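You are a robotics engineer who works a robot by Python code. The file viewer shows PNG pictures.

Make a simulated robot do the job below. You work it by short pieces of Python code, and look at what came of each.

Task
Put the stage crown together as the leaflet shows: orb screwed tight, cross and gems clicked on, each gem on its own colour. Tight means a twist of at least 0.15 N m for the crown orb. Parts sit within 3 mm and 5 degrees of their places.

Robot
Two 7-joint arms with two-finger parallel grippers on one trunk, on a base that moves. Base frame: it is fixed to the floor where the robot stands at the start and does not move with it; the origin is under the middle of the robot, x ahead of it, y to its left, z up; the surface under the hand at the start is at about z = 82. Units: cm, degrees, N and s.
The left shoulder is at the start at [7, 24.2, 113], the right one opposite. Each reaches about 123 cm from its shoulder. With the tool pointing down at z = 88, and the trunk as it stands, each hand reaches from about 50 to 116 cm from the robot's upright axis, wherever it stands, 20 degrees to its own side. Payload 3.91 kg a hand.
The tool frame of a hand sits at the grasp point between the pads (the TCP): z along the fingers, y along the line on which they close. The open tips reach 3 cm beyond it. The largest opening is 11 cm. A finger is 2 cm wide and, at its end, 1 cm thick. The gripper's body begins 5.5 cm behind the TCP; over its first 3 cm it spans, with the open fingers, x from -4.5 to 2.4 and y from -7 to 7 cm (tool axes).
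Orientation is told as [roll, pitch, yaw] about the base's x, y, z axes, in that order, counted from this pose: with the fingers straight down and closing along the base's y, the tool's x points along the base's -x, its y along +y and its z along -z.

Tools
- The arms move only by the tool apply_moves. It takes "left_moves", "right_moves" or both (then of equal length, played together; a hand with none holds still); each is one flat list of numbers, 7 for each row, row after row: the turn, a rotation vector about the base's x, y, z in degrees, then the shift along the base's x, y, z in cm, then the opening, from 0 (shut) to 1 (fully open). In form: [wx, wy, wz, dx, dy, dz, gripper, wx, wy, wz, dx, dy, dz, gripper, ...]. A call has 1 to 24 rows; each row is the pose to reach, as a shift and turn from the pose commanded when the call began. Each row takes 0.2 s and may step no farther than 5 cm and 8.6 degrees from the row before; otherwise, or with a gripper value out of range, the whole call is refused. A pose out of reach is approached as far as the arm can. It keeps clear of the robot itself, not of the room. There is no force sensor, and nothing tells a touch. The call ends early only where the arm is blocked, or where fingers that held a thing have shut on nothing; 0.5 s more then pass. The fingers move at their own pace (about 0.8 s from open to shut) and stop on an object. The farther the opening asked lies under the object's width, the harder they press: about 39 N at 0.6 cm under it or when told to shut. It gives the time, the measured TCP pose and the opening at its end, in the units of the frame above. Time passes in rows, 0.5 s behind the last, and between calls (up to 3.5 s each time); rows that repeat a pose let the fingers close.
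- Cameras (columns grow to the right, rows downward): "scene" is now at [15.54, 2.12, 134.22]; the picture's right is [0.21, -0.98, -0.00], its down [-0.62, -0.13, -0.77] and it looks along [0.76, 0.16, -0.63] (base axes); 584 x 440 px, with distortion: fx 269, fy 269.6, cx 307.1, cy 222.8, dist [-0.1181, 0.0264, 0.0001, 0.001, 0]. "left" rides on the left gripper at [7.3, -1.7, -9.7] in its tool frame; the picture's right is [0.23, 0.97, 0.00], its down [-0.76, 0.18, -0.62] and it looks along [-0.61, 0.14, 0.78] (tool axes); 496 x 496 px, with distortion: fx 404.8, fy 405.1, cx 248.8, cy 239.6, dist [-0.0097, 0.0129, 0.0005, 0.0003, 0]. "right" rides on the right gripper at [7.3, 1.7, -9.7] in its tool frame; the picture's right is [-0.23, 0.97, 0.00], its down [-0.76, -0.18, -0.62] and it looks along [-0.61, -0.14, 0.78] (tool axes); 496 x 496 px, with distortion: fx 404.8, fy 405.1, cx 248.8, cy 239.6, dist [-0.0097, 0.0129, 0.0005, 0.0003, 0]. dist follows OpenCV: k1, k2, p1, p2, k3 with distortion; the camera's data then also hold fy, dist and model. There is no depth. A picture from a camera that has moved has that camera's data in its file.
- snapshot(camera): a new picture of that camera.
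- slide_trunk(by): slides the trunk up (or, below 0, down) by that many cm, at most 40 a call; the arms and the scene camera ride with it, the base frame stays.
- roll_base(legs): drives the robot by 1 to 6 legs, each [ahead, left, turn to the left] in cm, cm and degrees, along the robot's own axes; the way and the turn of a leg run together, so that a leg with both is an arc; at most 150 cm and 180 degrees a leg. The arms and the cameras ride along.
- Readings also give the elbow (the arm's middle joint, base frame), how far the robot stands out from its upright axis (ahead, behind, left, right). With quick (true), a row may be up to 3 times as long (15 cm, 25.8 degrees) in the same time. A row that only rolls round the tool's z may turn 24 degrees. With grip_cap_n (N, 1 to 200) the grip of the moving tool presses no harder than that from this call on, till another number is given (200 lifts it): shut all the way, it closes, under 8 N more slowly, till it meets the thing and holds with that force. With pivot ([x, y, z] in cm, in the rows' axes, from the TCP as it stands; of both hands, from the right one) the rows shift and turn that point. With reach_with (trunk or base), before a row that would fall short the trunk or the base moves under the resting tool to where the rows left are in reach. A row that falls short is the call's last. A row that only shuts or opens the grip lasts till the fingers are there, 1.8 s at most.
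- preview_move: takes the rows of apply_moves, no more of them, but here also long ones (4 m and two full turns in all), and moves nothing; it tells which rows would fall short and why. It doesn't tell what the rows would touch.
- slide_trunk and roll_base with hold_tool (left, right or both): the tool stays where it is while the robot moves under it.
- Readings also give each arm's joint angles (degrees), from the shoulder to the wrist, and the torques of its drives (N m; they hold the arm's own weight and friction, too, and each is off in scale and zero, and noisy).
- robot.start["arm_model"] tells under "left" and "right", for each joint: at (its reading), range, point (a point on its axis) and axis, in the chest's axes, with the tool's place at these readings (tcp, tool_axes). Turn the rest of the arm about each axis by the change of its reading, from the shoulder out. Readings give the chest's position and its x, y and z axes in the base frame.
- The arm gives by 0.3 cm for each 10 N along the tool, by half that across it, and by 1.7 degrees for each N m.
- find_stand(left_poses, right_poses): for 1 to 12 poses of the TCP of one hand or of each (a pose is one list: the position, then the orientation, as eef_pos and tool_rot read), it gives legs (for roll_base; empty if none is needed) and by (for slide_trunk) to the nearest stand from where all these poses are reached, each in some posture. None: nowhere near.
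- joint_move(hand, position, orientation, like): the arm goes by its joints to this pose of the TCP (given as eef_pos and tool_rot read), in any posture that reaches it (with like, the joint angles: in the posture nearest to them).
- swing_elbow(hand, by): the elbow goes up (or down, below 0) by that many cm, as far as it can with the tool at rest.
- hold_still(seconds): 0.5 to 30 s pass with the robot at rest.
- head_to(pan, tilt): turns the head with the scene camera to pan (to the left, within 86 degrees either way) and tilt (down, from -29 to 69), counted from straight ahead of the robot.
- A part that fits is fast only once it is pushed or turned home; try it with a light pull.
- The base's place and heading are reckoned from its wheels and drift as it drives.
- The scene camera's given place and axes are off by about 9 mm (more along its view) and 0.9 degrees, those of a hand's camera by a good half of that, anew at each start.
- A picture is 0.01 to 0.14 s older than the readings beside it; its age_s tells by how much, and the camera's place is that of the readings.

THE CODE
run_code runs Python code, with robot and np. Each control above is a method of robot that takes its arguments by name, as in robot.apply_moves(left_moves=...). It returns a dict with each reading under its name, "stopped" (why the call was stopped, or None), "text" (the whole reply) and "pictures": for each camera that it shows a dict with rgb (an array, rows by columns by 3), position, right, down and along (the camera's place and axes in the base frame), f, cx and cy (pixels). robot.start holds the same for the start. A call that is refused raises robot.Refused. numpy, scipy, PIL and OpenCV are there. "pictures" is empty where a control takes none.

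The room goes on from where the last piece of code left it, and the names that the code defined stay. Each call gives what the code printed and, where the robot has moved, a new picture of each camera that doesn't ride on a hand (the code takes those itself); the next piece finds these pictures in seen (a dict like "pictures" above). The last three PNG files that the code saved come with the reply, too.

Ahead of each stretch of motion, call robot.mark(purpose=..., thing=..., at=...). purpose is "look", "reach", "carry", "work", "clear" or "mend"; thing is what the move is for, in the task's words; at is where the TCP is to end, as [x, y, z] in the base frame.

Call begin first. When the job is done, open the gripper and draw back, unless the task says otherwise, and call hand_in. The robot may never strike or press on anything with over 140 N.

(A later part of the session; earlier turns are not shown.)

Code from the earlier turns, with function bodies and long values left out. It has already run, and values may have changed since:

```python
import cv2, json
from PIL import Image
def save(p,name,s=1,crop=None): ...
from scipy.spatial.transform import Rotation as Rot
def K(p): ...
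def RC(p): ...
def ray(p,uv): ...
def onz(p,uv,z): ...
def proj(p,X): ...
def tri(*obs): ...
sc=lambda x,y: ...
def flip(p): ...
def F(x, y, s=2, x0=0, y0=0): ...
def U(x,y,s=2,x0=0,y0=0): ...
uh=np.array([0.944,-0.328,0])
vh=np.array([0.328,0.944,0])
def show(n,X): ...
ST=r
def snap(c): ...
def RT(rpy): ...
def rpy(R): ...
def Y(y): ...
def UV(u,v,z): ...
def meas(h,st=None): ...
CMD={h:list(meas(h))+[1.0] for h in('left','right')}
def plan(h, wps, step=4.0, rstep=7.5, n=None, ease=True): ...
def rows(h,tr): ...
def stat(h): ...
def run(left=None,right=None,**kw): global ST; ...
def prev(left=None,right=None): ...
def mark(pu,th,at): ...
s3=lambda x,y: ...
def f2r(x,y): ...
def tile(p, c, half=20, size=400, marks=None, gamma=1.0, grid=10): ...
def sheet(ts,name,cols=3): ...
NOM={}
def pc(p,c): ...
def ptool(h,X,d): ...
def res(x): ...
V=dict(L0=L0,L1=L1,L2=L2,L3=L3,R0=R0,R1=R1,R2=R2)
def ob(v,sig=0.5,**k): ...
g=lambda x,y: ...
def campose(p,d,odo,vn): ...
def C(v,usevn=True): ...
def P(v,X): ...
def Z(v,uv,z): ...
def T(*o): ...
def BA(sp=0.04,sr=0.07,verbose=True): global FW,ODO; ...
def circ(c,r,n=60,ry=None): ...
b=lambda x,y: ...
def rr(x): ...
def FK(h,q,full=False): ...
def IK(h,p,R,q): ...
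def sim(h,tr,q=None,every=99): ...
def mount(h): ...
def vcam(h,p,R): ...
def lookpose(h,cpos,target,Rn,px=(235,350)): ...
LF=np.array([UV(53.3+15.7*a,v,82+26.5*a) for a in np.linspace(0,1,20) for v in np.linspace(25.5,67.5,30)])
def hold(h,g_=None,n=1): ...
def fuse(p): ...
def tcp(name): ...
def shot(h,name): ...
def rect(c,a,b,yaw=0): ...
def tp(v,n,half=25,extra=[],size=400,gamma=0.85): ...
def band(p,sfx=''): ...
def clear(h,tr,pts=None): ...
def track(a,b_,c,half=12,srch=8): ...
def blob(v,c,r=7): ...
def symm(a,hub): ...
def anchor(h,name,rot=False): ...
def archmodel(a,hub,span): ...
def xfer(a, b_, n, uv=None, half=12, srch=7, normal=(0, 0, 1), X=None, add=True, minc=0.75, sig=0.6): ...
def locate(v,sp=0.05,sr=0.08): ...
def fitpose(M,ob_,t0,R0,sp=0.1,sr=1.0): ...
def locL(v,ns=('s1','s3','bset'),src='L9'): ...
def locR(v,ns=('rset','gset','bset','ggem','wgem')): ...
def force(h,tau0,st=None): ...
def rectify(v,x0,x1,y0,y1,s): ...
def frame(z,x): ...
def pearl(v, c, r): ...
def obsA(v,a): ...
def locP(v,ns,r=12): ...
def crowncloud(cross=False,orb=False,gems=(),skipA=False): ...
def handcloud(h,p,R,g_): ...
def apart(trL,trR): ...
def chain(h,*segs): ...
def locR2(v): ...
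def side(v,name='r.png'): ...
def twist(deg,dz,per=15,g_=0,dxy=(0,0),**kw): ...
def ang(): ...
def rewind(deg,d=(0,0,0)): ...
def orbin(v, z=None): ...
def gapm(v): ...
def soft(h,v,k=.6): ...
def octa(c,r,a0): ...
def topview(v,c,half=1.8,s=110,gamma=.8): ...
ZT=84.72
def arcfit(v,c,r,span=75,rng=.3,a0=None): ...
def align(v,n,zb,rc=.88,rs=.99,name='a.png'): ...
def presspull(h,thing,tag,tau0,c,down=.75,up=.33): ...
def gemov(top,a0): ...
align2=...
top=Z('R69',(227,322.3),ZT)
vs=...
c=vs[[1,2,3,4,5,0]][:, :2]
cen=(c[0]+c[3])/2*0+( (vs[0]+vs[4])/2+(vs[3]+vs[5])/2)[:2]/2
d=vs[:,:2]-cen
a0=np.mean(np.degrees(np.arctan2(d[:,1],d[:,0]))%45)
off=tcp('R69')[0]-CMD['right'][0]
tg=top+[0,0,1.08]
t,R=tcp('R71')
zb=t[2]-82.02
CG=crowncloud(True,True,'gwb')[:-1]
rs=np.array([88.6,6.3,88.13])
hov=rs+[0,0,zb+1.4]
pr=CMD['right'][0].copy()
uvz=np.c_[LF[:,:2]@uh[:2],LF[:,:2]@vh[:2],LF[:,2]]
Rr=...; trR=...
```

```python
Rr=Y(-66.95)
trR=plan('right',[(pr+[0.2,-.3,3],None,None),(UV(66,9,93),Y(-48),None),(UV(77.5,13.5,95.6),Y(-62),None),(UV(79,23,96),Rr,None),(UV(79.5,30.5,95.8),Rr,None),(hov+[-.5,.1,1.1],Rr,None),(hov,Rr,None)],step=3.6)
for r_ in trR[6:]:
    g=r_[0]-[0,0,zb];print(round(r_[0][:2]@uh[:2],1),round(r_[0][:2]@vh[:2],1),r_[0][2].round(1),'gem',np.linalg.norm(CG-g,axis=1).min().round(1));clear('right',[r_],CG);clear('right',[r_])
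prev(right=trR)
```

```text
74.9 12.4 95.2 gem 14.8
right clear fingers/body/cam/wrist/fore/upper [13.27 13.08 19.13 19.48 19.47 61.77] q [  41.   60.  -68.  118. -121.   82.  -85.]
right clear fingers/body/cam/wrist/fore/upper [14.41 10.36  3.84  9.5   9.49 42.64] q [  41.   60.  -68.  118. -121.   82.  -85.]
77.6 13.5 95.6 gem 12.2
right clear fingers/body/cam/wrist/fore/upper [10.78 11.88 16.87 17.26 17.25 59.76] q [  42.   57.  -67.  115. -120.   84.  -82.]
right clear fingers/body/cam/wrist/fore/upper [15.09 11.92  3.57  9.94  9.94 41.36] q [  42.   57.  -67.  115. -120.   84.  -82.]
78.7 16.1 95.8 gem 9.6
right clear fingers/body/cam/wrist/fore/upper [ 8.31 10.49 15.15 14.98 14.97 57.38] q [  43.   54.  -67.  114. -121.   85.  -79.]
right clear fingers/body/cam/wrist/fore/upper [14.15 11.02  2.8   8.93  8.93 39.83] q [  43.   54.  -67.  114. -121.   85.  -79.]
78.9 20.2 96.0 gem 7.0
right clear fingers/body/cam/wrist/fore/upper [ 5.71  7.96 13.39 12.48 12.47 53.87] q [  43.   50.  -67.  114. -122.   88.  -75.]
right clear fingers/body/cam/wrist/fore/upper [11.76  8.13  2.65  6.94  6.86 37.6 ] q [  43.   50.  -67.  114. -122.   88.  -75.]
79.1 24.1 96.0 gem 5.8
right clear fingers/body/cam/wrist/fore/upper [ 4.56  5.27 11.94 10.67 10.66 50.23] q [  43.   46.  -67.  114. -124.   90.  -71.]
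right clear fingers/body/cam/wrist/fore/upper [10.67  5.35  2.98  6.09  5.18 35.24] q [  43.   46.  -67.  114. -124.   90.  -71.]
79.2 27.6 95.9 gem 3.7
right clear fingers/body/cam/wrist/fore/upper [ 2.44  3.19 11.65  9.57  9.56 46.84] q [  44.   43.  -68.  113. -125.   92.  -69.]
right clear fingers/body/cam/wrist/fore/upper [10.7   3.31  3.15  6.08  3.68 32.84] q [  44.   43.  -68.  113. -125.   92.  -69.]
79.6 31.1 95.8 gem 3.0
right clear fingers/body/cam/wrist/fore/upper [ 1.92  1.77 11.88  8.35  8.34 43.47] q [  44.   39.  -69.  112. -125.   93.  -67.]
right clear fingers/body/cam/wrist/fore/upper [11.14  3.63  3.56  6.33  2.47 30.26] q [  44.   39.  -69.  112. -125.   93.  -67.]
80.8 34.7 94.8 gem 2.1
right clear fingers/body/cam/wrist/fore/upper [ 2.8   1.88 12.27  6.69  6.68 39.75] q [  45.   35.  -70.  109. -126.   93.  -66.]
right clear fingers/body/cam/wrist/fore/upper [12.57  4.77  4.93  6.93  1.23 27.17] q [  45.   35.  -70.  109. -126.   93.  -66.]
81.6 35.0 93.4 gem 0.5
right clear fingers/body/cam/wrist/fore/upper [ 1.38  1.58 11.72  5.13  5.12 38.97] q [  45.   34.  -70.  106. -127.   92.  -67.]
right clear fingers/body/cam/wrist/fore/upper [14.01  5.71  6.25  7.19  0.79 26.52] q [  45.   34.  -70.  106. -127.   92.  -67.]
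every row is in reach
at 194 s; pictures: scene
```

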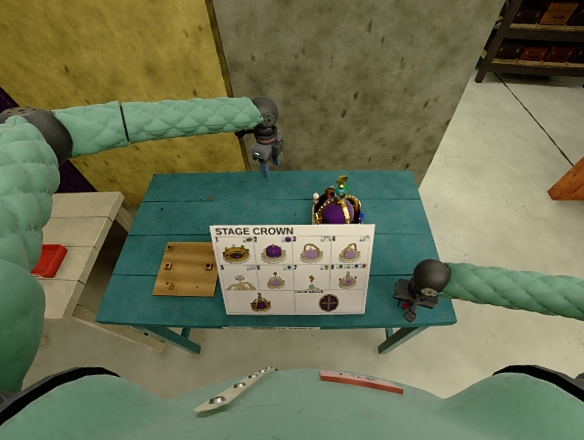

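```python
print({k:V[k]['st']['left_tool_rot'][2] for k in('L62','L66','L69','L74')})
V['S11']=snap('scene')
def sproj(S,X):
    Rm=np.array([S['right'],S['down'],S['along']],float);Xc=(np.atleast_2d(X)-S['position'])@Rm.T
    K=np.array([[269,0,307.1],[0,269.6,222.8],[0,0,1]]);return cv2.projectPoints(Xc,np.zeros(3),np.zeros(3),K,np.array([-0.1181,0.0264,0.0001,0.001,0]))[0][:,0]
from PIL import ImageDraw
def boxov(v,h,half=35,s=9):
    S=V[v];t=np.array(S['st'][h+'_eef_pos'])+[0.1,.3,0];R=RT(S['st'][h+'_tool_rot']);c=sproj(S,t+R@[0,0,-9])[0].round().astype(int)
    im=Image.fromarray((255*(S['rgb']/255.)**.7).astype(np.uint8)[c[1]-half:c[1]+half,c[0]-half:c[0]+half]).resize((2*half*s,)*2,Image.BICUBIC);d=ImageDraw.Draw(im)
    for z,col in((-5.5,'yellow'),(-8.5,'red'),(-12,'cyan')):
        uv=(sproj(S,t+np.array([[-4.5,-7,z],[2.4,-7,z],[2.4,7,z],[-4.5,7,z],[-4.5,-7,z]])@R.T)-c+half+.5)*s;d.line([tuple(x) for x in uv],fill=col)
    for X in([0,0,3],NOM[h][0]):
        x,y=(sproj(S,t+R@X)[0]-c+half+.5)*s;d.ellipse([x-3,y-3,x+3,y+3],outline='magenta')
    return im
sheet([boxov('S10','right'),boxov('S11','right'),boxov('S9','left'),boxov('S11','left')],'a.png',2)
```

```text
{'L62': 158.0, 'L66': 158.0, 'L69': -147.4, 'L74': -156.9}
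at 194 s; pictures: a.png
```

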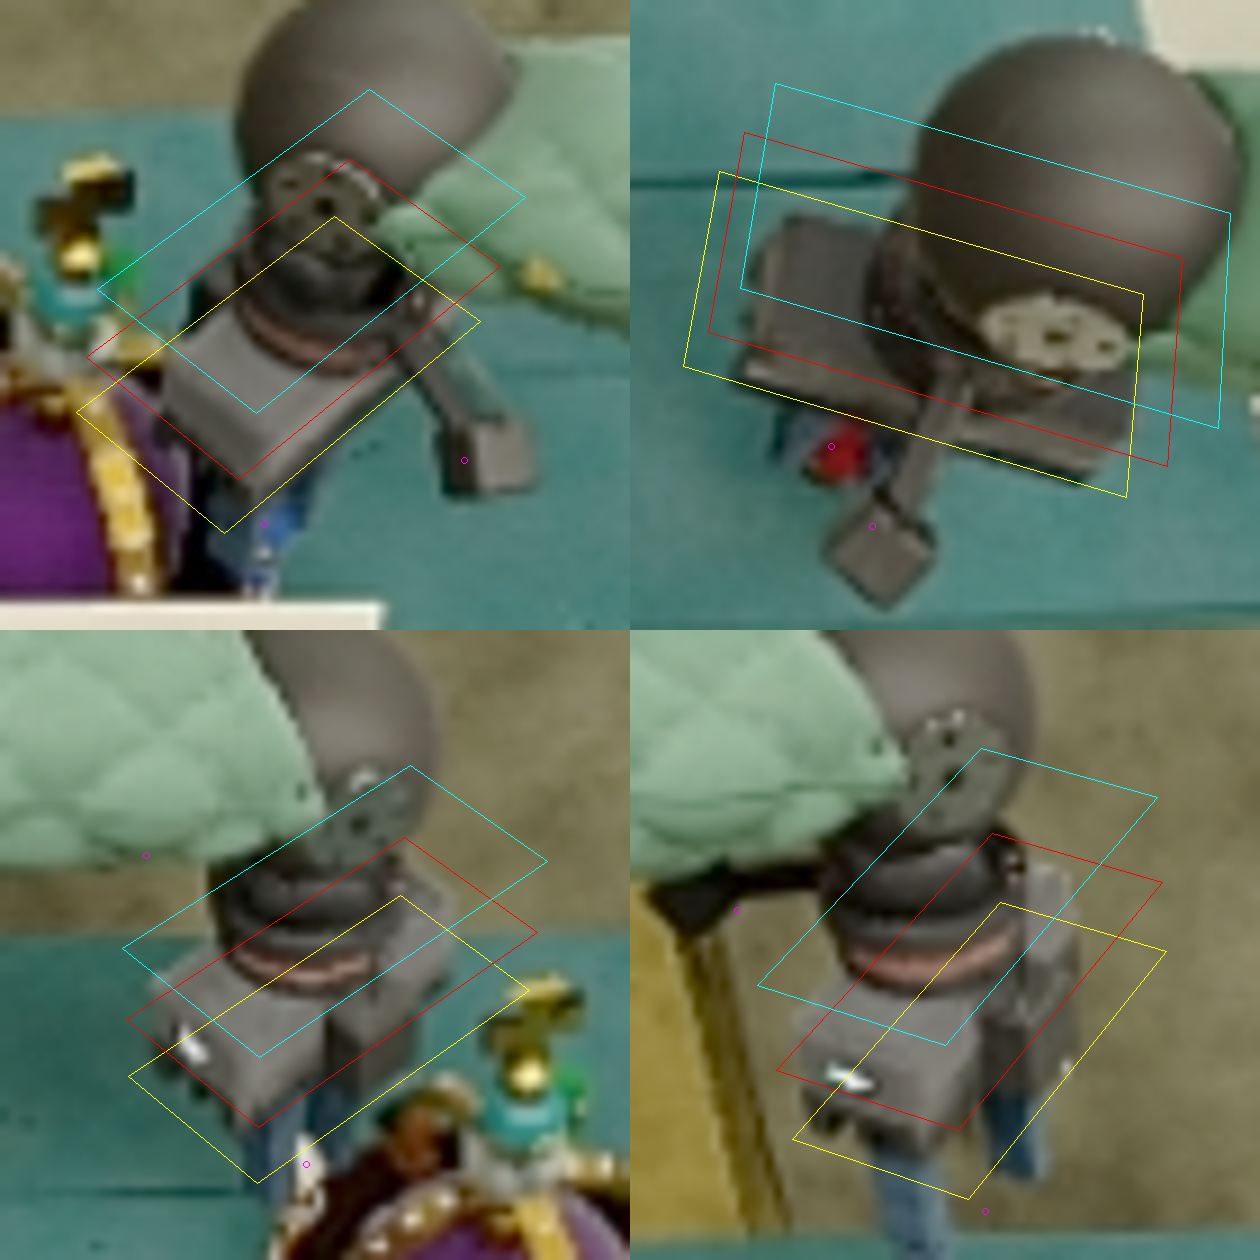

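```python
hov=rs+[-.1,-.1,zb+1.45]
trR=plan('right',[(pr+[0.2,-.3,3],None,None),(UV(66,8.5,93),Y(-48),None),(UV(78,12.5,95.6),Y(-62),None),(UV(80.2,22,96.2),Rr,None),(UV(80,30.5,96.1),Rr,None),(hov+[-.5,.1,1.2],Rr,None),(hov,Rr,None)],step=3.6)
clear('right',trR,CG);clear('right',trR);print(len(trR))
mark('carry','red gem',rs+[0,0,zb])
run(right=trR);shot('right','R72');cg,cs=align2('R72',rs,zb);clear('right',[CMD['right'],(CMD['right'][0]-[0,0,1.6],Rr,0)])
Image.fromarray(flip(V['R72'])).save('b.png')
```

```text
right clear fingers/body/cam/wrist/fore/upper [ 1.43  1.38 10.84  5.2   5.19 39.51] q [  47.   35.  -73.  107. -126.   91.  -66.]
right clear fingers/body/cam/wrist/fore/upper [10.81  4.03  3.63  6.86  1.22 26.89] q [  47.   35.  -73.  107. -126.   91.  -66.]
16
right pos [88.41  6.15 93.41] rot [0.1, 0.0, -66.7] gap 2.01 | cmd [88.5   6.2  93.48] [  0.     0.   -66.95] 
   q [46.9, 36.1, -73.1, 108.6, -125.9, 90.3, -65.6] tau [36.79, 11.85, 12.72, 5.77, -0.5, -0.09, -0.07] elb [51.3, -28.36, 114.58]
R72 tcp [88.47  6.15 93.42] [  0.16   0.11 -66.7 ]
collar [88.43  6.25 89.52] [ 0.1 -0.   3.9] setting [88.76  6.32 86.93] need [ 0.33  0.07 -1.39] 3.69 3.07
right clear fingers/body/cam/wrist/fore/upper [13.93  5.63  6.18  6.76  0.6  26.73] q [  46.   35.  -74.  106. -126.   89.  -67.]
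at 199 s; pictures: scene, a.png, b.png
```

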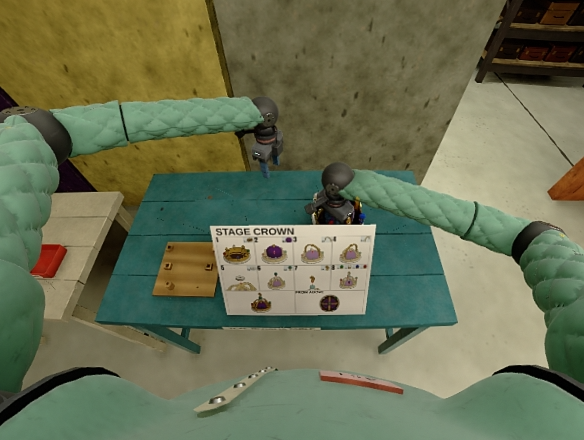

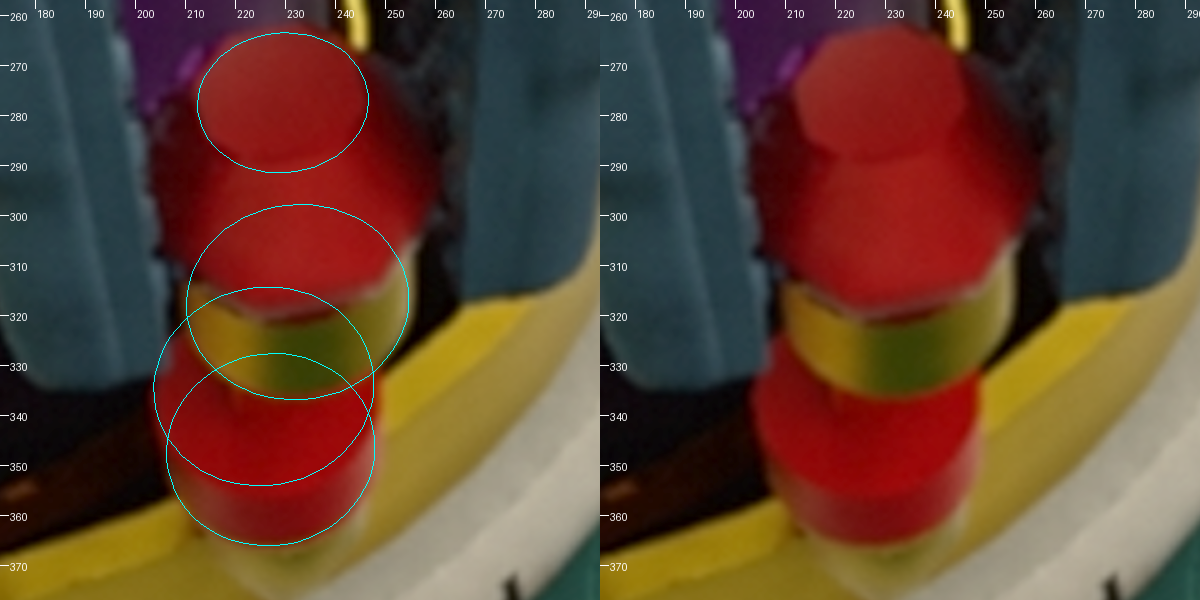

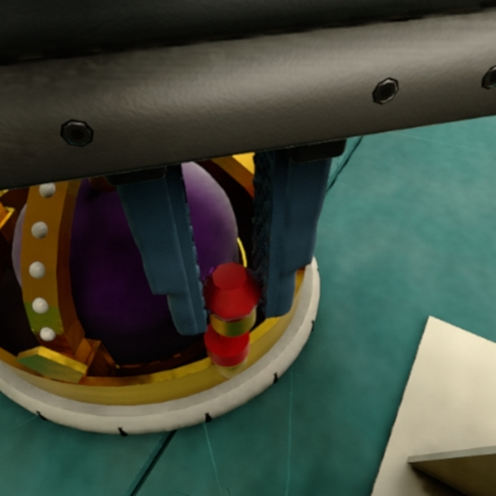

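```python
p=CMD['right'][0]+[.23,.11,-.35]
run(right=[(p,Rr,0)])
shot('right','R73');cg,cs=align2('R73',cs,zb);tau0=ST['right_joint torques']
```

```text
right pos [88.74  6.34 93.  ] rot [0.1, 0.1, -66.7] gap 2.01 | cmd [88.73  6.31 93.13] [  0.     0.   -66.95] 
   q [46.9, 35.8, -73.2, 108.0, -126.0, 90.1, -65.8] tau [36.46, 13.4, 13.53, 5.7, -0.68, -0.18, -0.19] elb [51.87, -28.44, 114.43]
R73 tcp [88.68  6.34 93.06] [  0.13   0.14 -66.75]
collar [88.65  6.44 89.16] [ 0.1 -0.   3.9] setting [88.72  6.39 86.93] need [ 0.07 -0.05 -1.03] 3.67 3.07
at 199 s; pictures: scene, a.png
```

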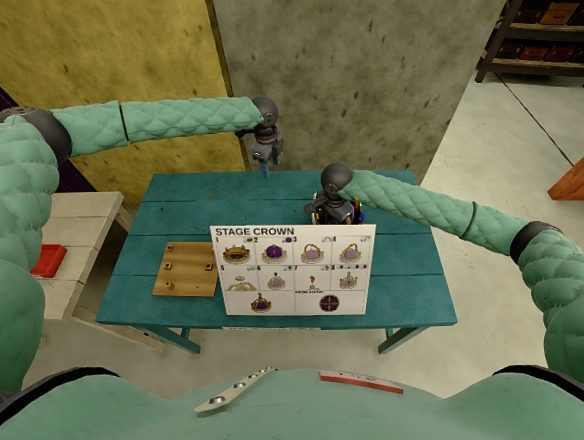

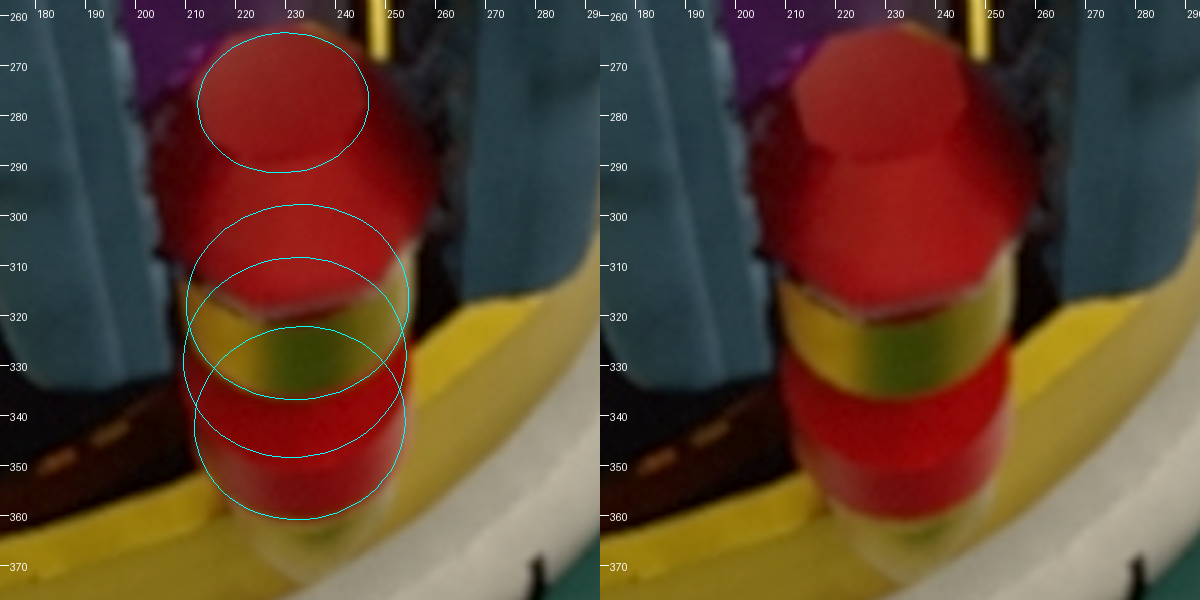

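```python
p=CMD['right'][0]+[.04,.02,0]
run(right=[(p-[0,0,d],Rr,0) for d in(.3,.7,1.1)])
shot('right','R74');print(force('right',tau0));cg,cs=align2('R74',cs,zb)
```

```text
right pos [88.65  6.32 92.06] rot [0.0, 0.1, -66.7] gap 2.01 | cmd [88.77  6.33 92.03] [  0.     0.   -66.95] 
   q [46.6, 35.4, -73.6, 107.1, -126.4, 89.4, -66.1] tau [37.78, 10.12, 14.36, 4.57, -1.1, -0.31, -0.25] elb [51.64, -27.73, 114.26]
R74 tcp [88.7   6.3  92.11] [  0.05   0.15 -66.77]
[-2.7  -0.21  0.7 ]
collar [88.65  6.39 88.21] [ 0.09 -0.01  3.9 ] setting [88.67  6.28 86.93] need [ 0.02 -0.11 -0.08] 3.56 3.35
at 200 s; pictures: scene, a.png
```

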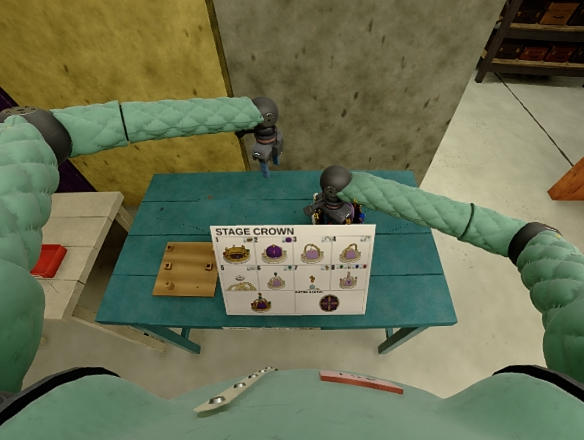

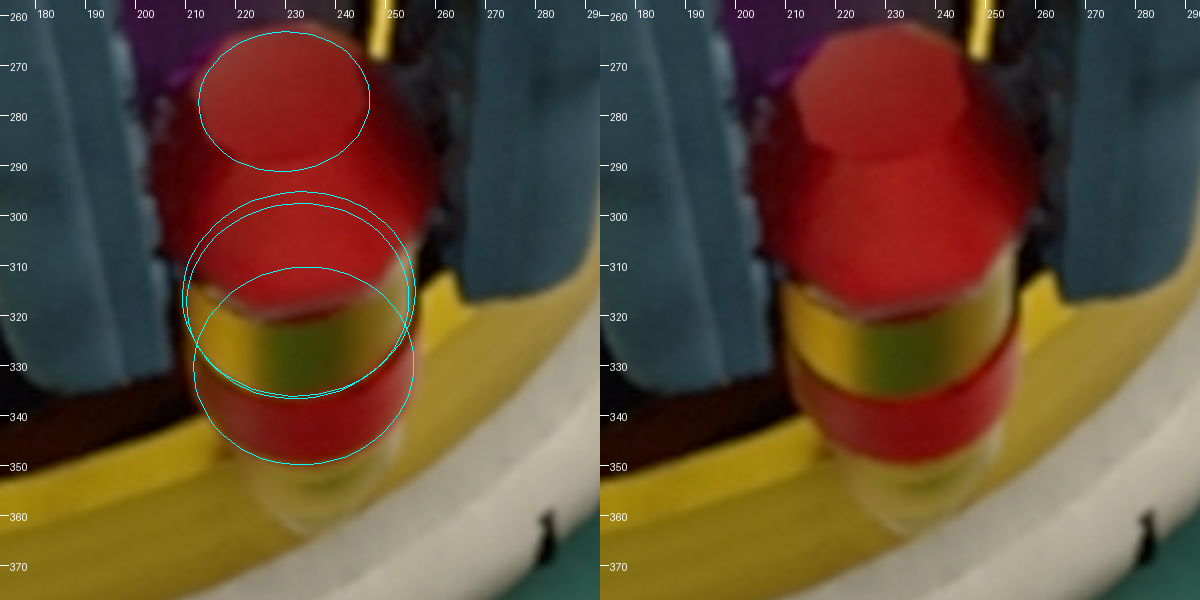

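```python
p0=CMD['right'][0]+[-.03,0,0]
mark('work','red gem',p0)
run(right=[(p0-[0,0,d],Rr,0) for d in(.45,.85)]);print(force('right',tau0));shot('right','R75')
run(right=[(p0-[0,0,.35],Rr,0),(p0+[0,0,.0],Rr,0)]);print(force('right',tau0));shot('right','R76')
print(track('R74','R75',(232,349),10),track('R75','R76',(232,349),10),track('R74','R75',(230,315),14))
sheet([tile(V[v],(230,325),45,480,gamma=.8) for v in('R74','R75','R76')],'a.png',3)
```

```text
right pos [88.72  6.37 91.99] rot [0.2, 0.1, -66.7] gap 2.01 | cmd [88.74  6.33 91.18] [  0.     0.   -66.95] 
   q [46.5, 35.4, -73.6, 106.9, -126.6, 89.2, -66.1] tau [27.12, 8.75, 5.53, 0.09, -0.69, -1.01, -0.18] elb [51.64, -27.73, 114.26]
[-3.8  -4.01 20.31]
R75 tcp [88.71  6.34 92.02] [  0.21   0.13 -66.83]
right pos [88.69  6.45 92.04] rot [0.2, 0.3, -66.7] gap 2.01 | cmd [88.74  6.33 92.03] [  0.     0.   -66.95] 
   q [46.6, 35.4, -73.6, 107.1, -126.4, 89.3, -66.0] tau [39.87, 10.22, 14.11, 3.82, -0.88, -0.25, -0.15] elb [51.64, -27.73, 114.26]
[-2.73  0.2   0.55]
R76 tcp [88.76  6.45 92.1 ] [  0.19   0.3  -66.8 ]
(array([-0.79, -0.9 ]), np.float32(0.9951965)) (array([-0.09, -0.02]), np.float32(0.9969367)) (array([-0.01,  0.02]), np.float32(0.9946606))
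at 201 s; pictures: scene, a.png
```

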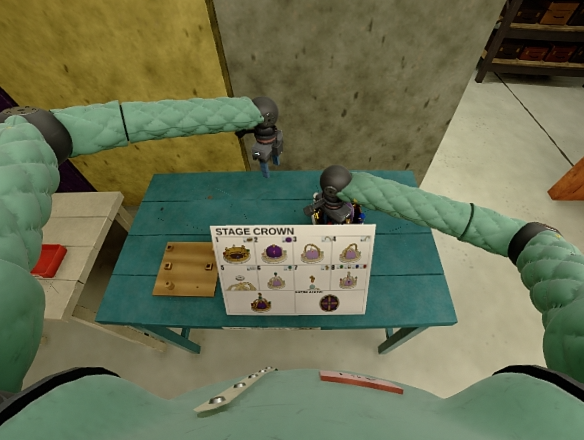

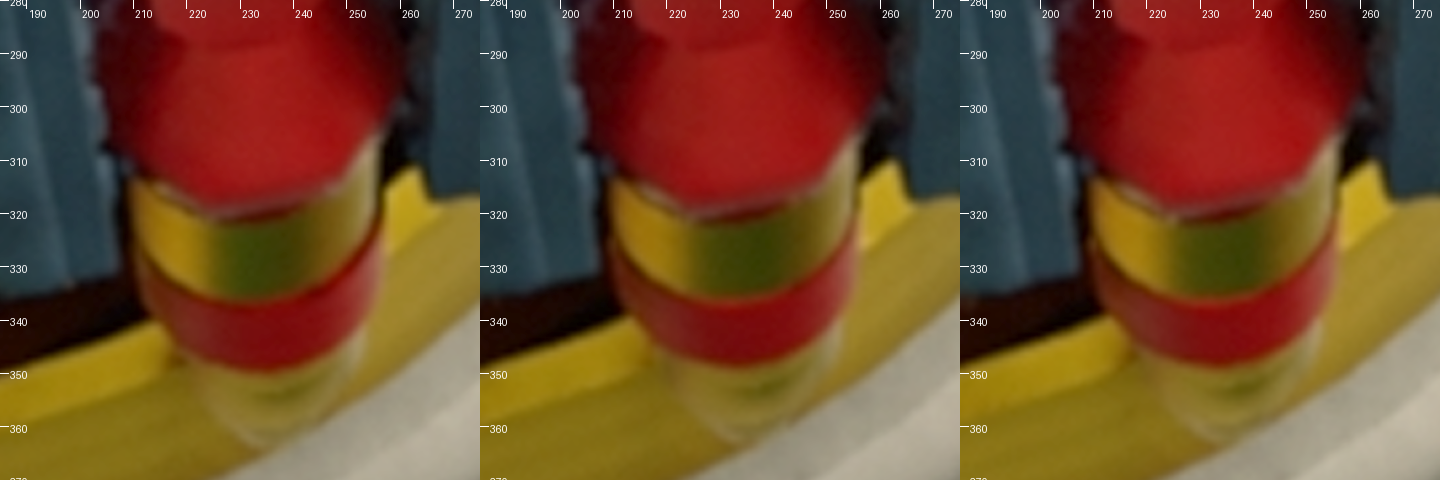

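```python
p1=CMD['right'][0].copy()
mark('work','red gem',p1+[0,0,.45])
run(right=hold('right',0,1),grip_cap_n=1);shot('right','R77')
run(right=[(p1+[0,0,d],Rr,0) for d in(.2,.45)]);print(force('right',tau0));shot('right','R78')
print('gem',track('R77','R78',(230,315),14),'setting',track('R77','R78',(232,352),10))
sheet([tile(V[v],(230,325),45,480,gamma=.8) for v in('R76','R77','R78')],'a.png',3)
```

```text
right pos [88.71  6.47 92.04] rot [-0.1, -0.1, -66.8] gap 2.1 | cmd [88.74  6.33 92.03] [  0.     0.   -66.95] 
   q [46.7, 35.3, -73.7, 107.0, -126.4, 89.6, -65.8] tau [38.56, 10.25, 13.59, 5.36, -0.72, 0.03, -0.14] elb [51.74, -27.89, 114.21]
R77 tcp [88.71  6.45 92.07] [ -0.11   0.03 -66.85]
right pos [88.9   6.36 92.61] rot [0.1, -0.1, -66.8] gap 2.11 | cmd [88.74  6.33 92.48] [  0.     0.   -66.95] 
   q [46.9, 35.5, -73.6, 107.4, -126.3, 89.7, -65.8] tau [37.54, 12.69, 12.99, 4.31, -0.9, 0.11, -0.15] elb [51.75, -27.92, 114.59]
[-0.59  1.21  1.23]
R78 tcp [88.9   6.37 92.61] [  0.16  -0.06 -66.83]
gem (array([0.39, 1.84]), np.float32(0.9728702)) setting (array([2.02, 7.8 ]), np.float32(0.98545957))
at 203 s; pictures: scene, a.png
```

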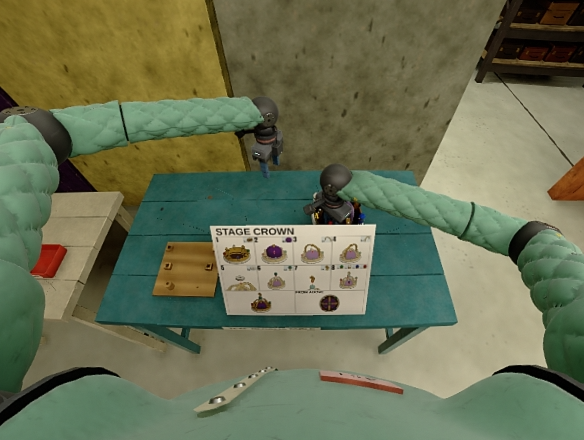

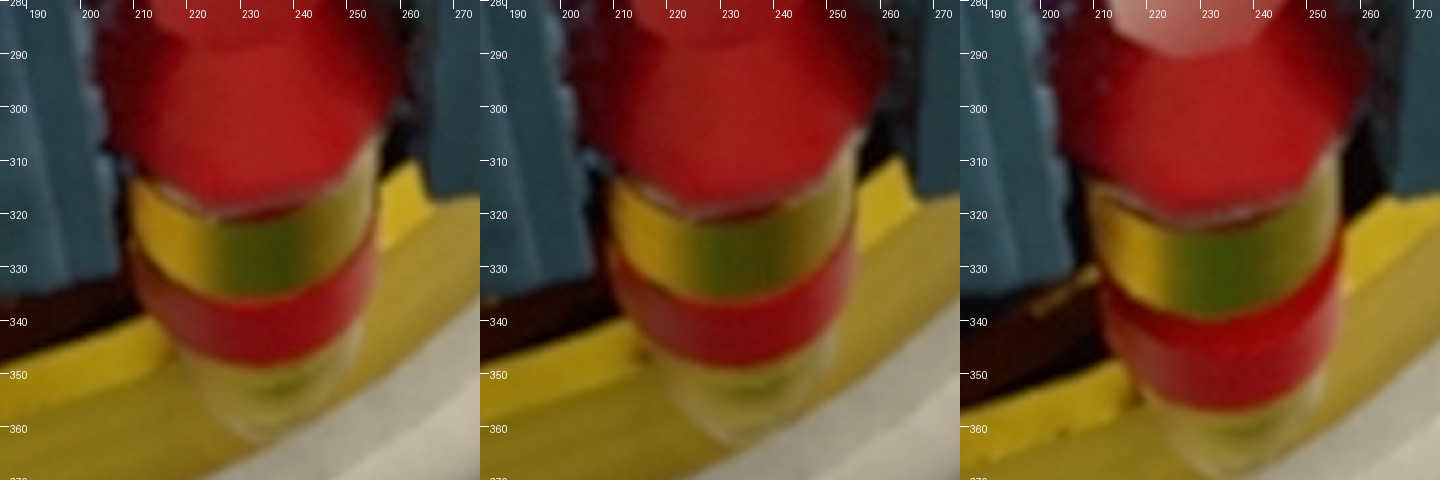

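```python
p1=CMD['right'][0].copy()
mark('mend','red gem',p1+[0,0,2])
run(right=hold('right',0,1),grip_cap_n=200);shot('right','R79')
run(right=[(p1+[-.05,0,d],Rr,0) for d in(.5,1.3,2.0)]);shot('right','R80')
cg,cs=align2('R80',cs,zb+.1)
print(track('R74','R80',(230,277),16),track('R74','R80',(232,330),10))
sheet([tile(V[v],(230,305),55,480,gamma=.8) for v in('R73','R79','R80')],'b.png',3)
```

```text
right pos [88.88  6.39 92.44] rot [0.0, -0.1, -66.8] gap 2.03 | cmd [88.74  6.33 92.48] [  0.     0.   -66.95] 
   q [46.9, 35.5, -73.6, 107.3, -126.3, 89.7, -65.8] tau [37.2, 12.38, 13.28, 5.51, -0.7, -0.24, -0.1] elb [51.68, -27.89, 114.4]
R79 tcp [88.86  6.37 92.5 ] [  0.05  -0.03 -66.86]
right pos [88.62  6.3  94.46] rot [0.1, -0.1, -66.8] gap 2.03 | cmd [88.69  6.33 94.48] [  0.     0.   -66.95] 
   q [47.8, 35.9, -73.1, 108.9, -125.2, 91.1, -65.2] tau [36.38, 10.73, 12.42, 4.31, -0.53, 0.07, -0.17] elb [51.89, -28.52, 115.28]
R80 tcp [88.68  6.28 94.53] [  0.14  -0.03 -66.84]
collar [88.62  6.47 90.53] [0.2  0.01 4.  ] setting [88.76  6.38 86.93] need [ 0.14 -0.09 -2.4 ] 3.33 2.82
(array([-0.67,  1.35]), np.float32(0.59862)) (array([-4.54,  2.89]), np.float32(0.6719035))
at 205 s; pictures: scene, a.png, b.png
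```

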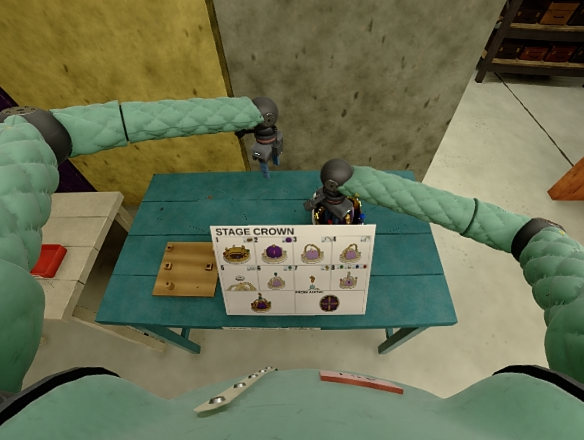

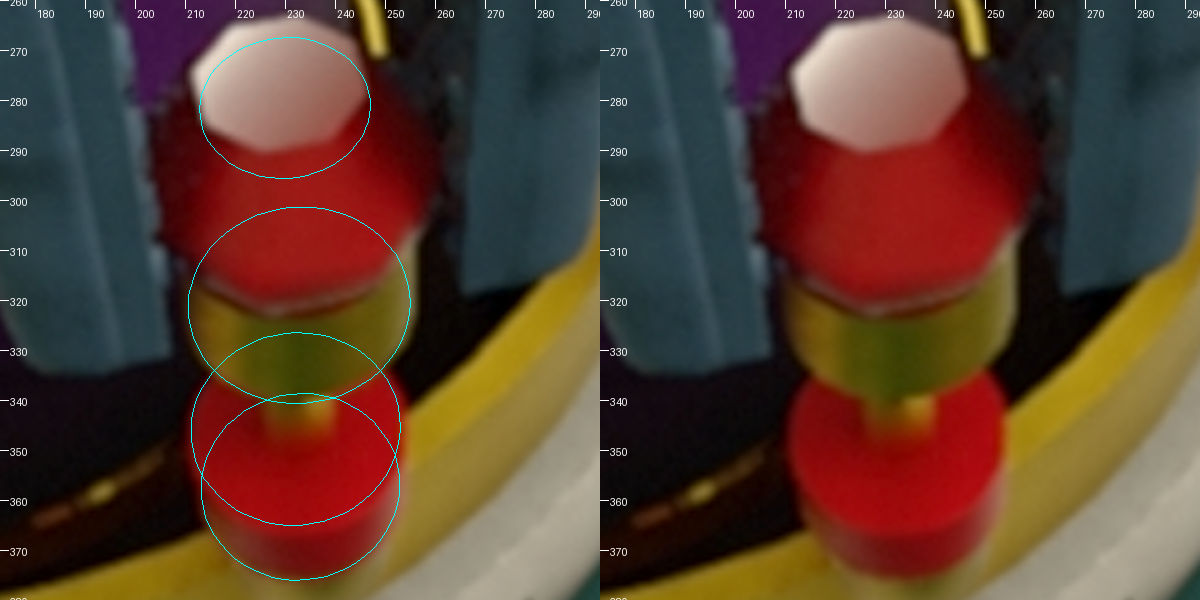

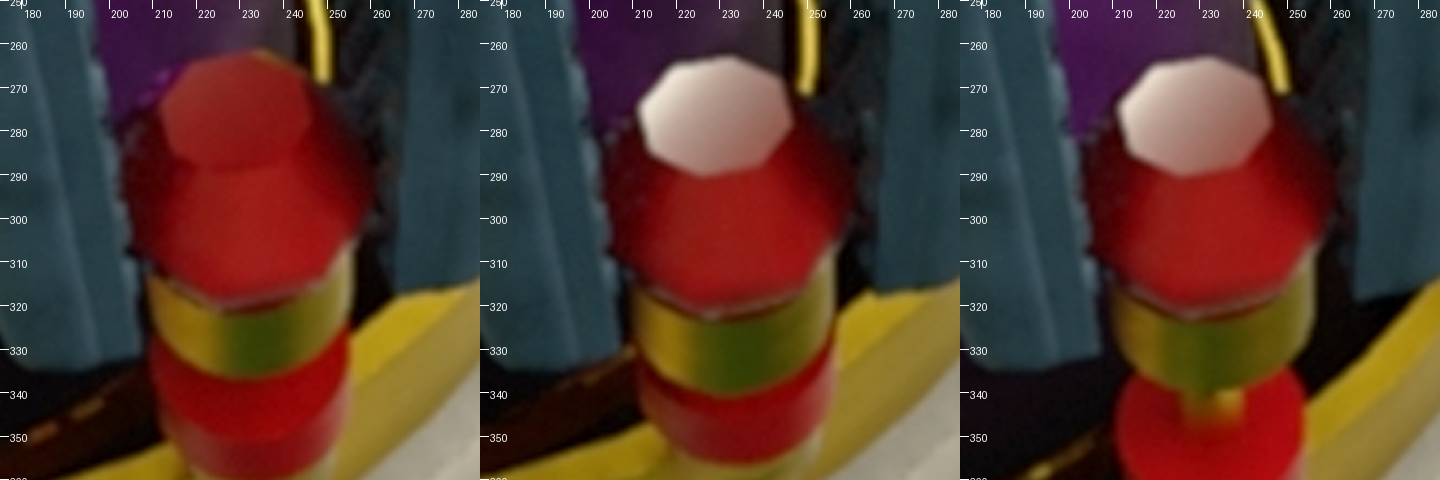

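```python
zb=3.92
cg,cs=align2('R80',cs,zb)
R2=Rr@Rot.from_euler('y',-2.5,degrees=True).as_matrix();gl=np.array([.2,0,zb])
need=cs-cg+.08*Rr[:,0];need[2]=-1.35;need[:2]*=.7
p=CMD['right'][0]+Rr@gl-R2@gl+need
trR=plan('right',[(p,R2,None)],n=2);clear('right',trR+[(p-[0,0,1.2],R2,0)])
mark('mend','red gem',p-[0,0,1.1])
run(right=trR);shot('right','R81');cg,cs=align2('R81',cs,zb);tau0=ST['right_joint torques']
```

```text
collar [88.61  6.51 90.61] [0.24 0.02 3.92] setting [88.77  6.38 86.93] need [ 0.16 -0.13 -2.48] 3.36 2.81
right clear fingers/body/cam/wrist/fore/upper [13.83  5.42  6.06  6.32  0.19 26.27] q [  47.   35.  -75.  106. -128.   90.  -65.]
right pos [88.89  6.54 93.18] rot [0.1, -2.5, -66.7] gap 2.03 | cmd [88.71  6.45 93.14] [  0.    -2.5  -66.95] 
   q [47.6, 35.2, -74.5, 108.3, -128.2, 91.0, -64.3] tau [35.78, 10.84, 13.34, 3.94, -0.69, -0.16, -0.18] elb [51.92, -28.16, 114.7]
R81 tcp [88.88  6.52 93.15] [  0.1   -2.49 -66.79]
collar [88.87  6.63 89.23] [0.27 0.02 3.91] setting [88.86  6.35 86.93] need [-0.01 -0.28 -1.1 ] 3.73 3.5
at 206 s; pictures: scene, a.png
```

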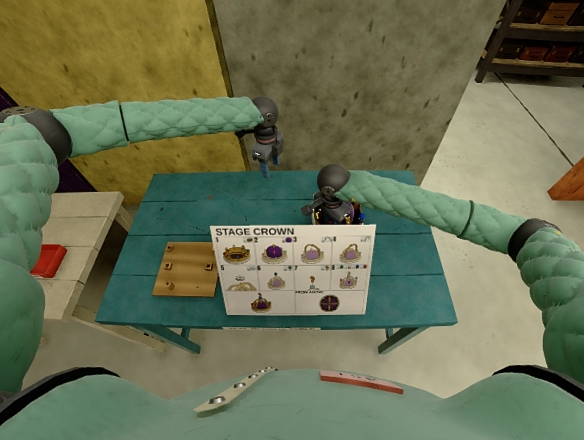

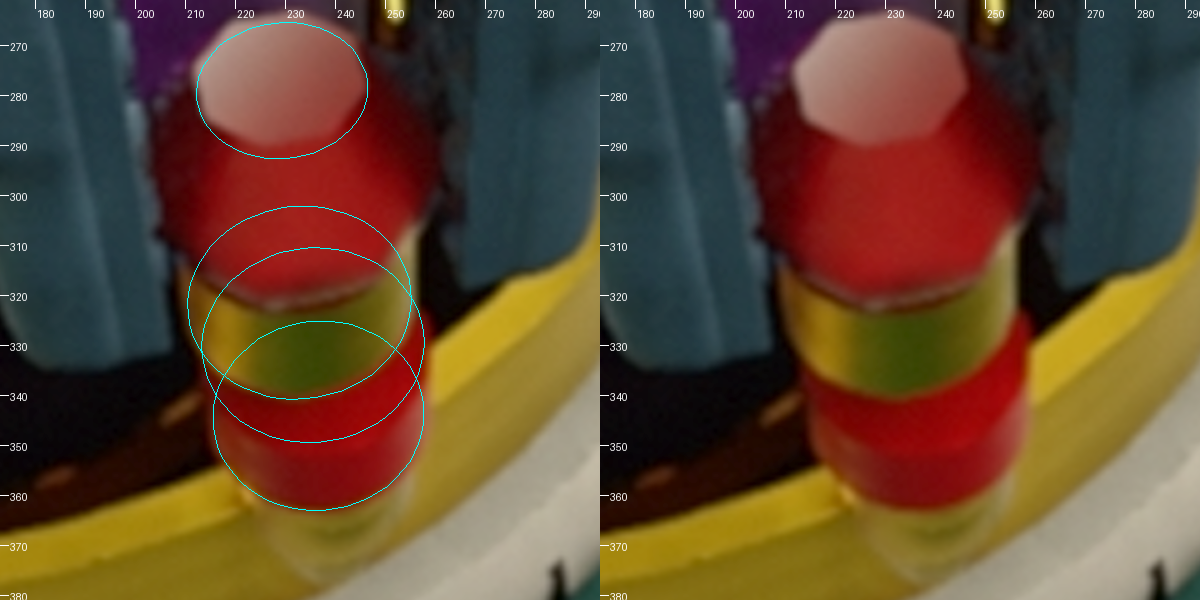

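```python
p=CMD['right'][0]+[-.06,-.16,-.12]
run(right=[(p,R2,0)])
shot('right','R82');cg,cs=align2('R82',cs,zb);tau0=ST['right_joint torques']
```

```text
right pos [88.71  6.32 93.02] rot [0.1, -2.5, -66.7] gap 2.03 | cmd [88.65  6.29 93.02] [  0.    -2.5  -66.95] 
   q [47.6, 35.4, -74.5, 108.4, -128.2, 90.9, -64.4] tau [36.0, 10.89, 13.33, 4.62, -0.7, 0.02, -0.09] elb [51.91, -28.07, 114.98]
R82 tcp [88.72  6.38 93.1 ] [  0.11  -2.48 -66.77]
collar [88.69  6.49 89.18] [0.28 0.01 3.91] setting [88.82  6.34 86.93] need [ 0.13 -0.15 -1.05] 3.67 3.36
at 207 s; pictures: scene, a.png
```

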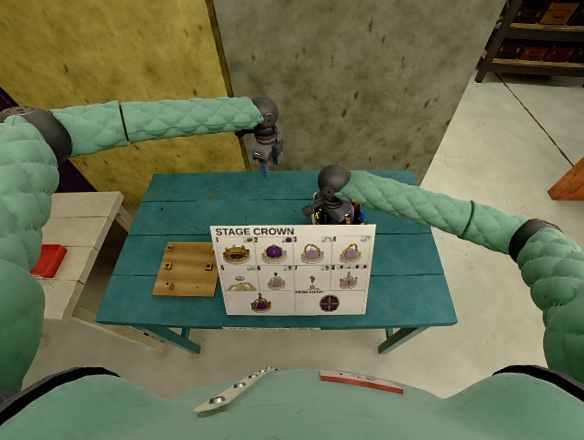

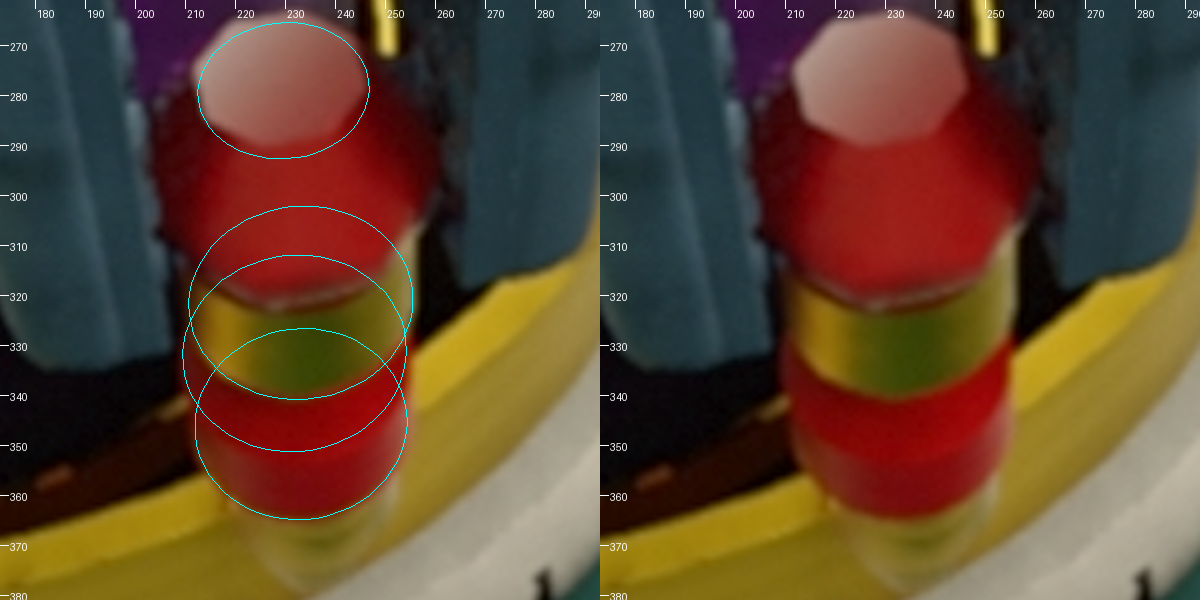

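```python
p=CMD['right'][0]+[.07,-.04,0]
run(right=[(p-[0,0,d],R2,0) for d in(.15,.55,1.05)])
shot('right','R83');f=force('right',tau0);print(f);cg,cs=align2('R83',cs,zb,'b.png')
if cg[2]-cs[2]<.3:
    p0=CMD['right'][0].copy()
    mark('work','red gem',p0)
    run(right=[(p0-[0,0,d],R2,0) for d in(.55,1.05)]);print(force('right',tau0));shot('right','R84')
    run(right=[(p0-[0,0,.45],R2,0),(p0-[0,0,.05],R2,0)]);print(force('right',tau0));shot('right','R85')
    print(track('R83','R84',(232,353),10),track('R84','R85',(232,353),10),track('R83','R84',(230,317),14))
    sheet([tile(V[v],(230,325),45,480,gamma=.8) for v in('R83','R84','R85')],'a.png',3)
```

```text
right pos [88.76  6.44 92.12] rot [0.1, -2.6, -66.8] gap 2.0 | cmd [88.72  6.25 91.97] [  0.    -2.5  -66.95] 
   q [47.3, 35.2, -75.0, 107.6, -128.7, 90.3, -64.6] tau [36.68, 11.91, 12.18, 5.1, -0.65, -0.12, -0.1] elb [52.19, -27.84, 114.55]
R83 tcp [88.75  6.42 92.15] [  0.1   -2.6  -66.85]
[ 0.32 -0.33  0.21]
collar [88.75  6.5  88.24] [0.25 0.03 3.91] setting [88.81  6.33 86.93] need [ 0.06 -0.17 -0.11] 3.28 3.39
right pos [88.75  6.45 92.11] rot [0.2, -2.8, -66.7] gap 2.02 | cmd [88.72  6.25 90.92] [  0.    -2.5  -66.95] 
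   q [46.8, 35.0, -74.4, 107.2, -129.1, 90.4, -65.1] tau [24.76, 13.14, 3.76, -2.72, -0.78, -0.76, -0.04] elb [51.91, -27.6, 114.41]
[-3.34 -0.78 24.16]
R84 tcp [88.77  6.46 92.18] [  0.22  -2.72 -66.76]
right pos [88.76  6.45 92.11] rot [0.0, -2.7, -66.7] gap 2.02 | cmd [88.72  6.25 91.92] [  0.    -2.5  -66.95] 
   q [46.9, 35.0, -74.4, 107.5, -129.0, 90.6, -64.9] tau [37.26, 12.52, 12.45, 3.54, -1.15, -0.36, -0.19] elb [51.94, -27.67, 113.97]
[-2.32  0.62  2.27]
R85 tcp [88.77  6.44 92.12] [  0.06  -2.58 -66.81]
(array([ 0.09, -0.07]), np.float32(0.996894)) (array([-0.06, -0.12]), np.float32(0.99720967)) (array([-0.11, -0.  ]), np.float32(0.9972685))
at 209 s; pictures: scene, b.png, a.png
```

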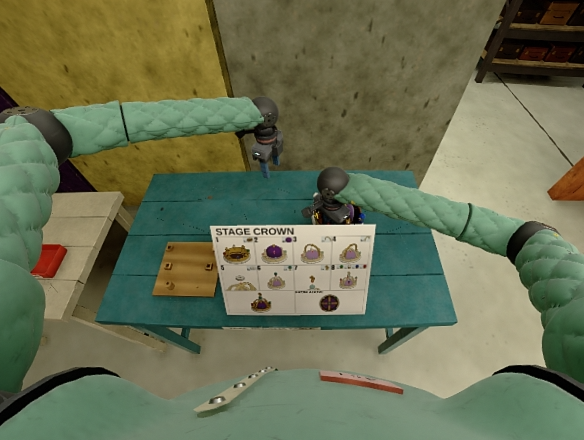

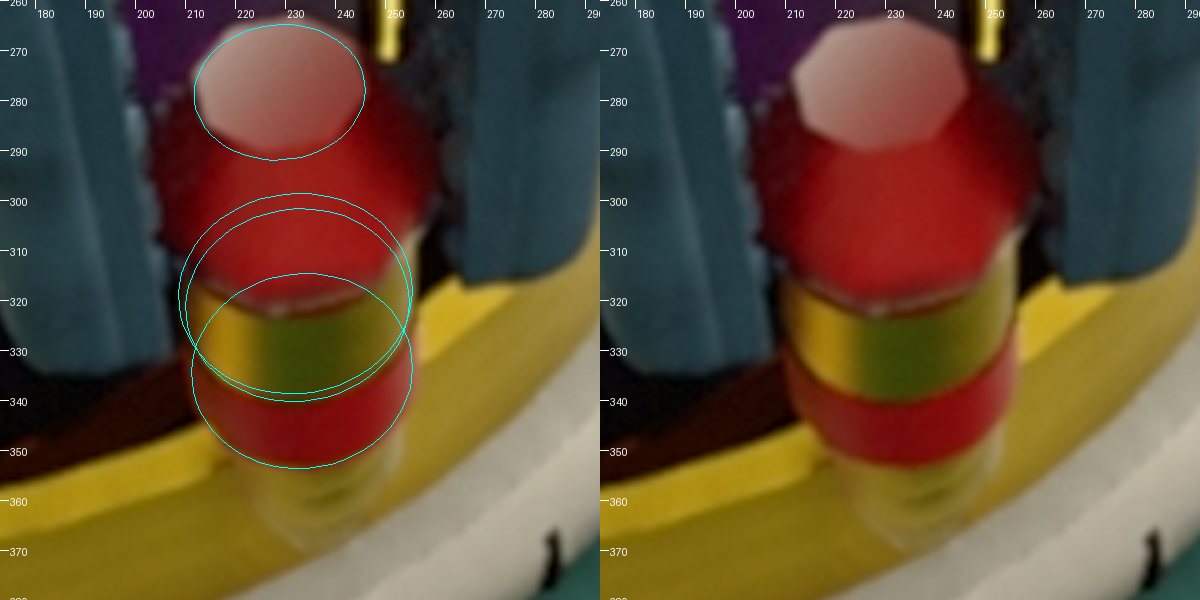

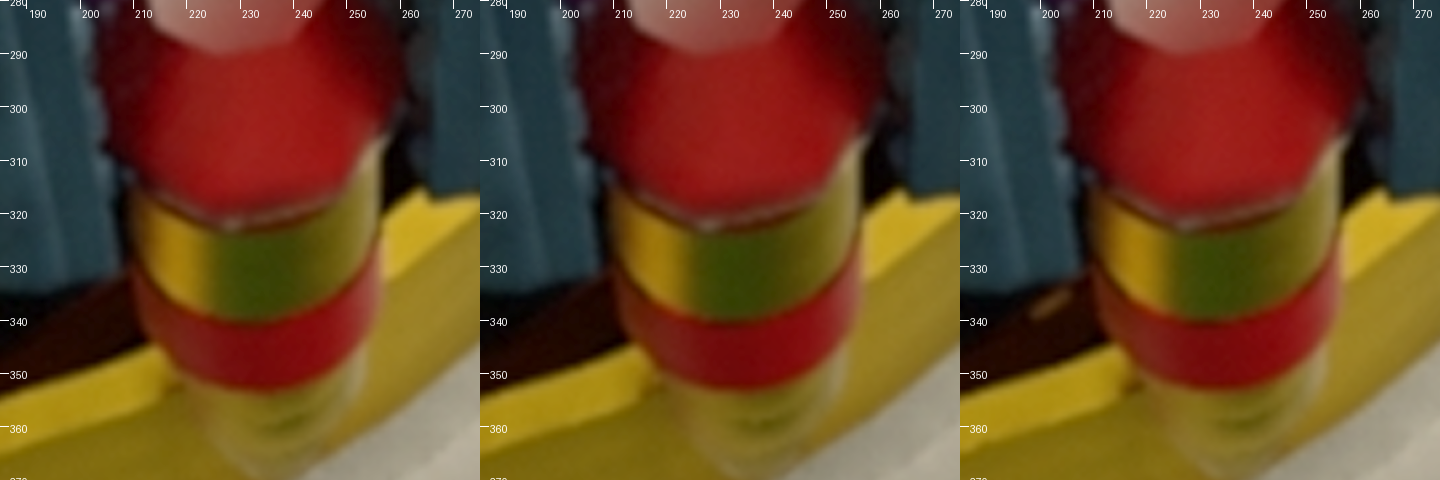

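```python
p1=CMD['right'][0].copy()
mark('work','red gem',p1+[0,0,.55])
run(right=hold('right',0,1),grip_cap_n=1);shot('right','R86')
run(right=[(p1+[-.03,.08,d],R2,0) for d in(.25,.55)]);print(force('right',tau0));shot('right','R87')
print('gem',track('R86','R87',(230,317),14),'setting',track('R86','R87',(232,356),10))
sheet([tile(V[v],(230,325),45,480,gamma=.8) for v in('R85','R86','R87')],'a.png',3)
gv=['L63','L64a','L64b','L64c','L65','L66','L67a','L67b','L68']
for v in gv:
    s=V[v]['st'];print(v,s['clock'],s['left_eef_pos'],V[v]['cmd'][0],s['left_finger_gap'],s['left_joint torques'])
sheet([tile(V[v],(240,335),45,400,gamma=.8) for v in gv[:8]],'b.png',4)
```

```text
right pos [88.75  6.47 92.11] rot [-0.3, -2.7, -66.7] gap 2.09 | cmd [88.72  6.25 91.92] [  0.    -2.5  -66.95] 
   q [46.9, 35.0, -74.5, 107.5, -128.9, 90.7, -64.9] tau [36.0, 11.0, 12.07, 4.48, -0.73, -0.35, -0.17] elb [51.94, -27.67, 113.97]
R86 tcp [88.76  6.47 92.12] [ -0.18  -2.59 -66.78]
right pos [88.8   6.7  92.75] rot [-0.3, -2.5, -66.7] gap 2.12 | cmd [88.69  6.33 92.47] [  0.    -2.5  -66.95] 
   q [47.2, 35.1, -74.3, 107.8, -128.4, 91.2, -64.8] tau [36.34, 11.18, 12.63, 4.92, -0.51, -0.1, -0.04] elb [52.15, -27.9, 114.61]
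[ 0.37 -0.59  0.18]
R87 tcp [88.79  6.56 92.77] [ -0.25  -2.49 -66.75]
gem (array([0.34, 3.18]), np.float32(0.99084324)) setting (array([0.03, 6.78]), np.float32(0.9879612))
L63 162.3 [102.4, -5.47, 92.01] [102.37  -5.28  92.01] 2.01 [38.32, -3.43, 8.52, 1.12, 0.57, 0.1, -0.26]
L64a 162.8 [102.4, -5.47, 92.0] [102.37  -5.28  91.26] 2.01 [29.77, -5.56, 3.67, 1.63, 0.6, 1.04, -0.26]
L64b 163.5 [102.45, -5.48, 92.01] [102.37  -5.28  92.34] 2.01 [41.42, -4.96, 10.73, 2.44, 0.7, 0.11, -0.11]
L64c 164.1 [102.24, -5.46, 92.61] [102.37  -5.28  92.64] 2.01 [39.06, -2.74, 9.01, 1.07, 0.51, -0.34, -0.3]
L65 164.9 [102.39, -5.46, 93.25] [102.37  -5.28  93.54] 2.01 [40.2, -1.81, 9.35, 0.48, 0.27, -0.19, -0.27]
L66 166.0 [102.38, -5.44, 91.96] [102.34  -5.33  92.01] 2.01 [37.74, -2.49, 7.83, 0.34, 0.08, 0.0, -0.24]
L67a 166.6 [102.38, -5.45, 91.96] [102.34  -5.33  91.11] 2.01 [29.52, -3.1, 3.42, -1.12, -0.35, 1.48, -0.19]
L67b 167.3 [102.42, -5.48, 91.96] [102.34  -5.33  92.34] 2.01 [42.68, -1.78, 10.48, -0.75, -0.45, 0.49, -0.23]
L68 168.0 [102.36, -5.48, 91.77] [102.34  -5.33  92.01] 4.22 [39.86, -1.64, 8.94, 1.23, 0.15, -0.03, -0.17]
at 211 s; pictures: scene, a.png, b.png
```

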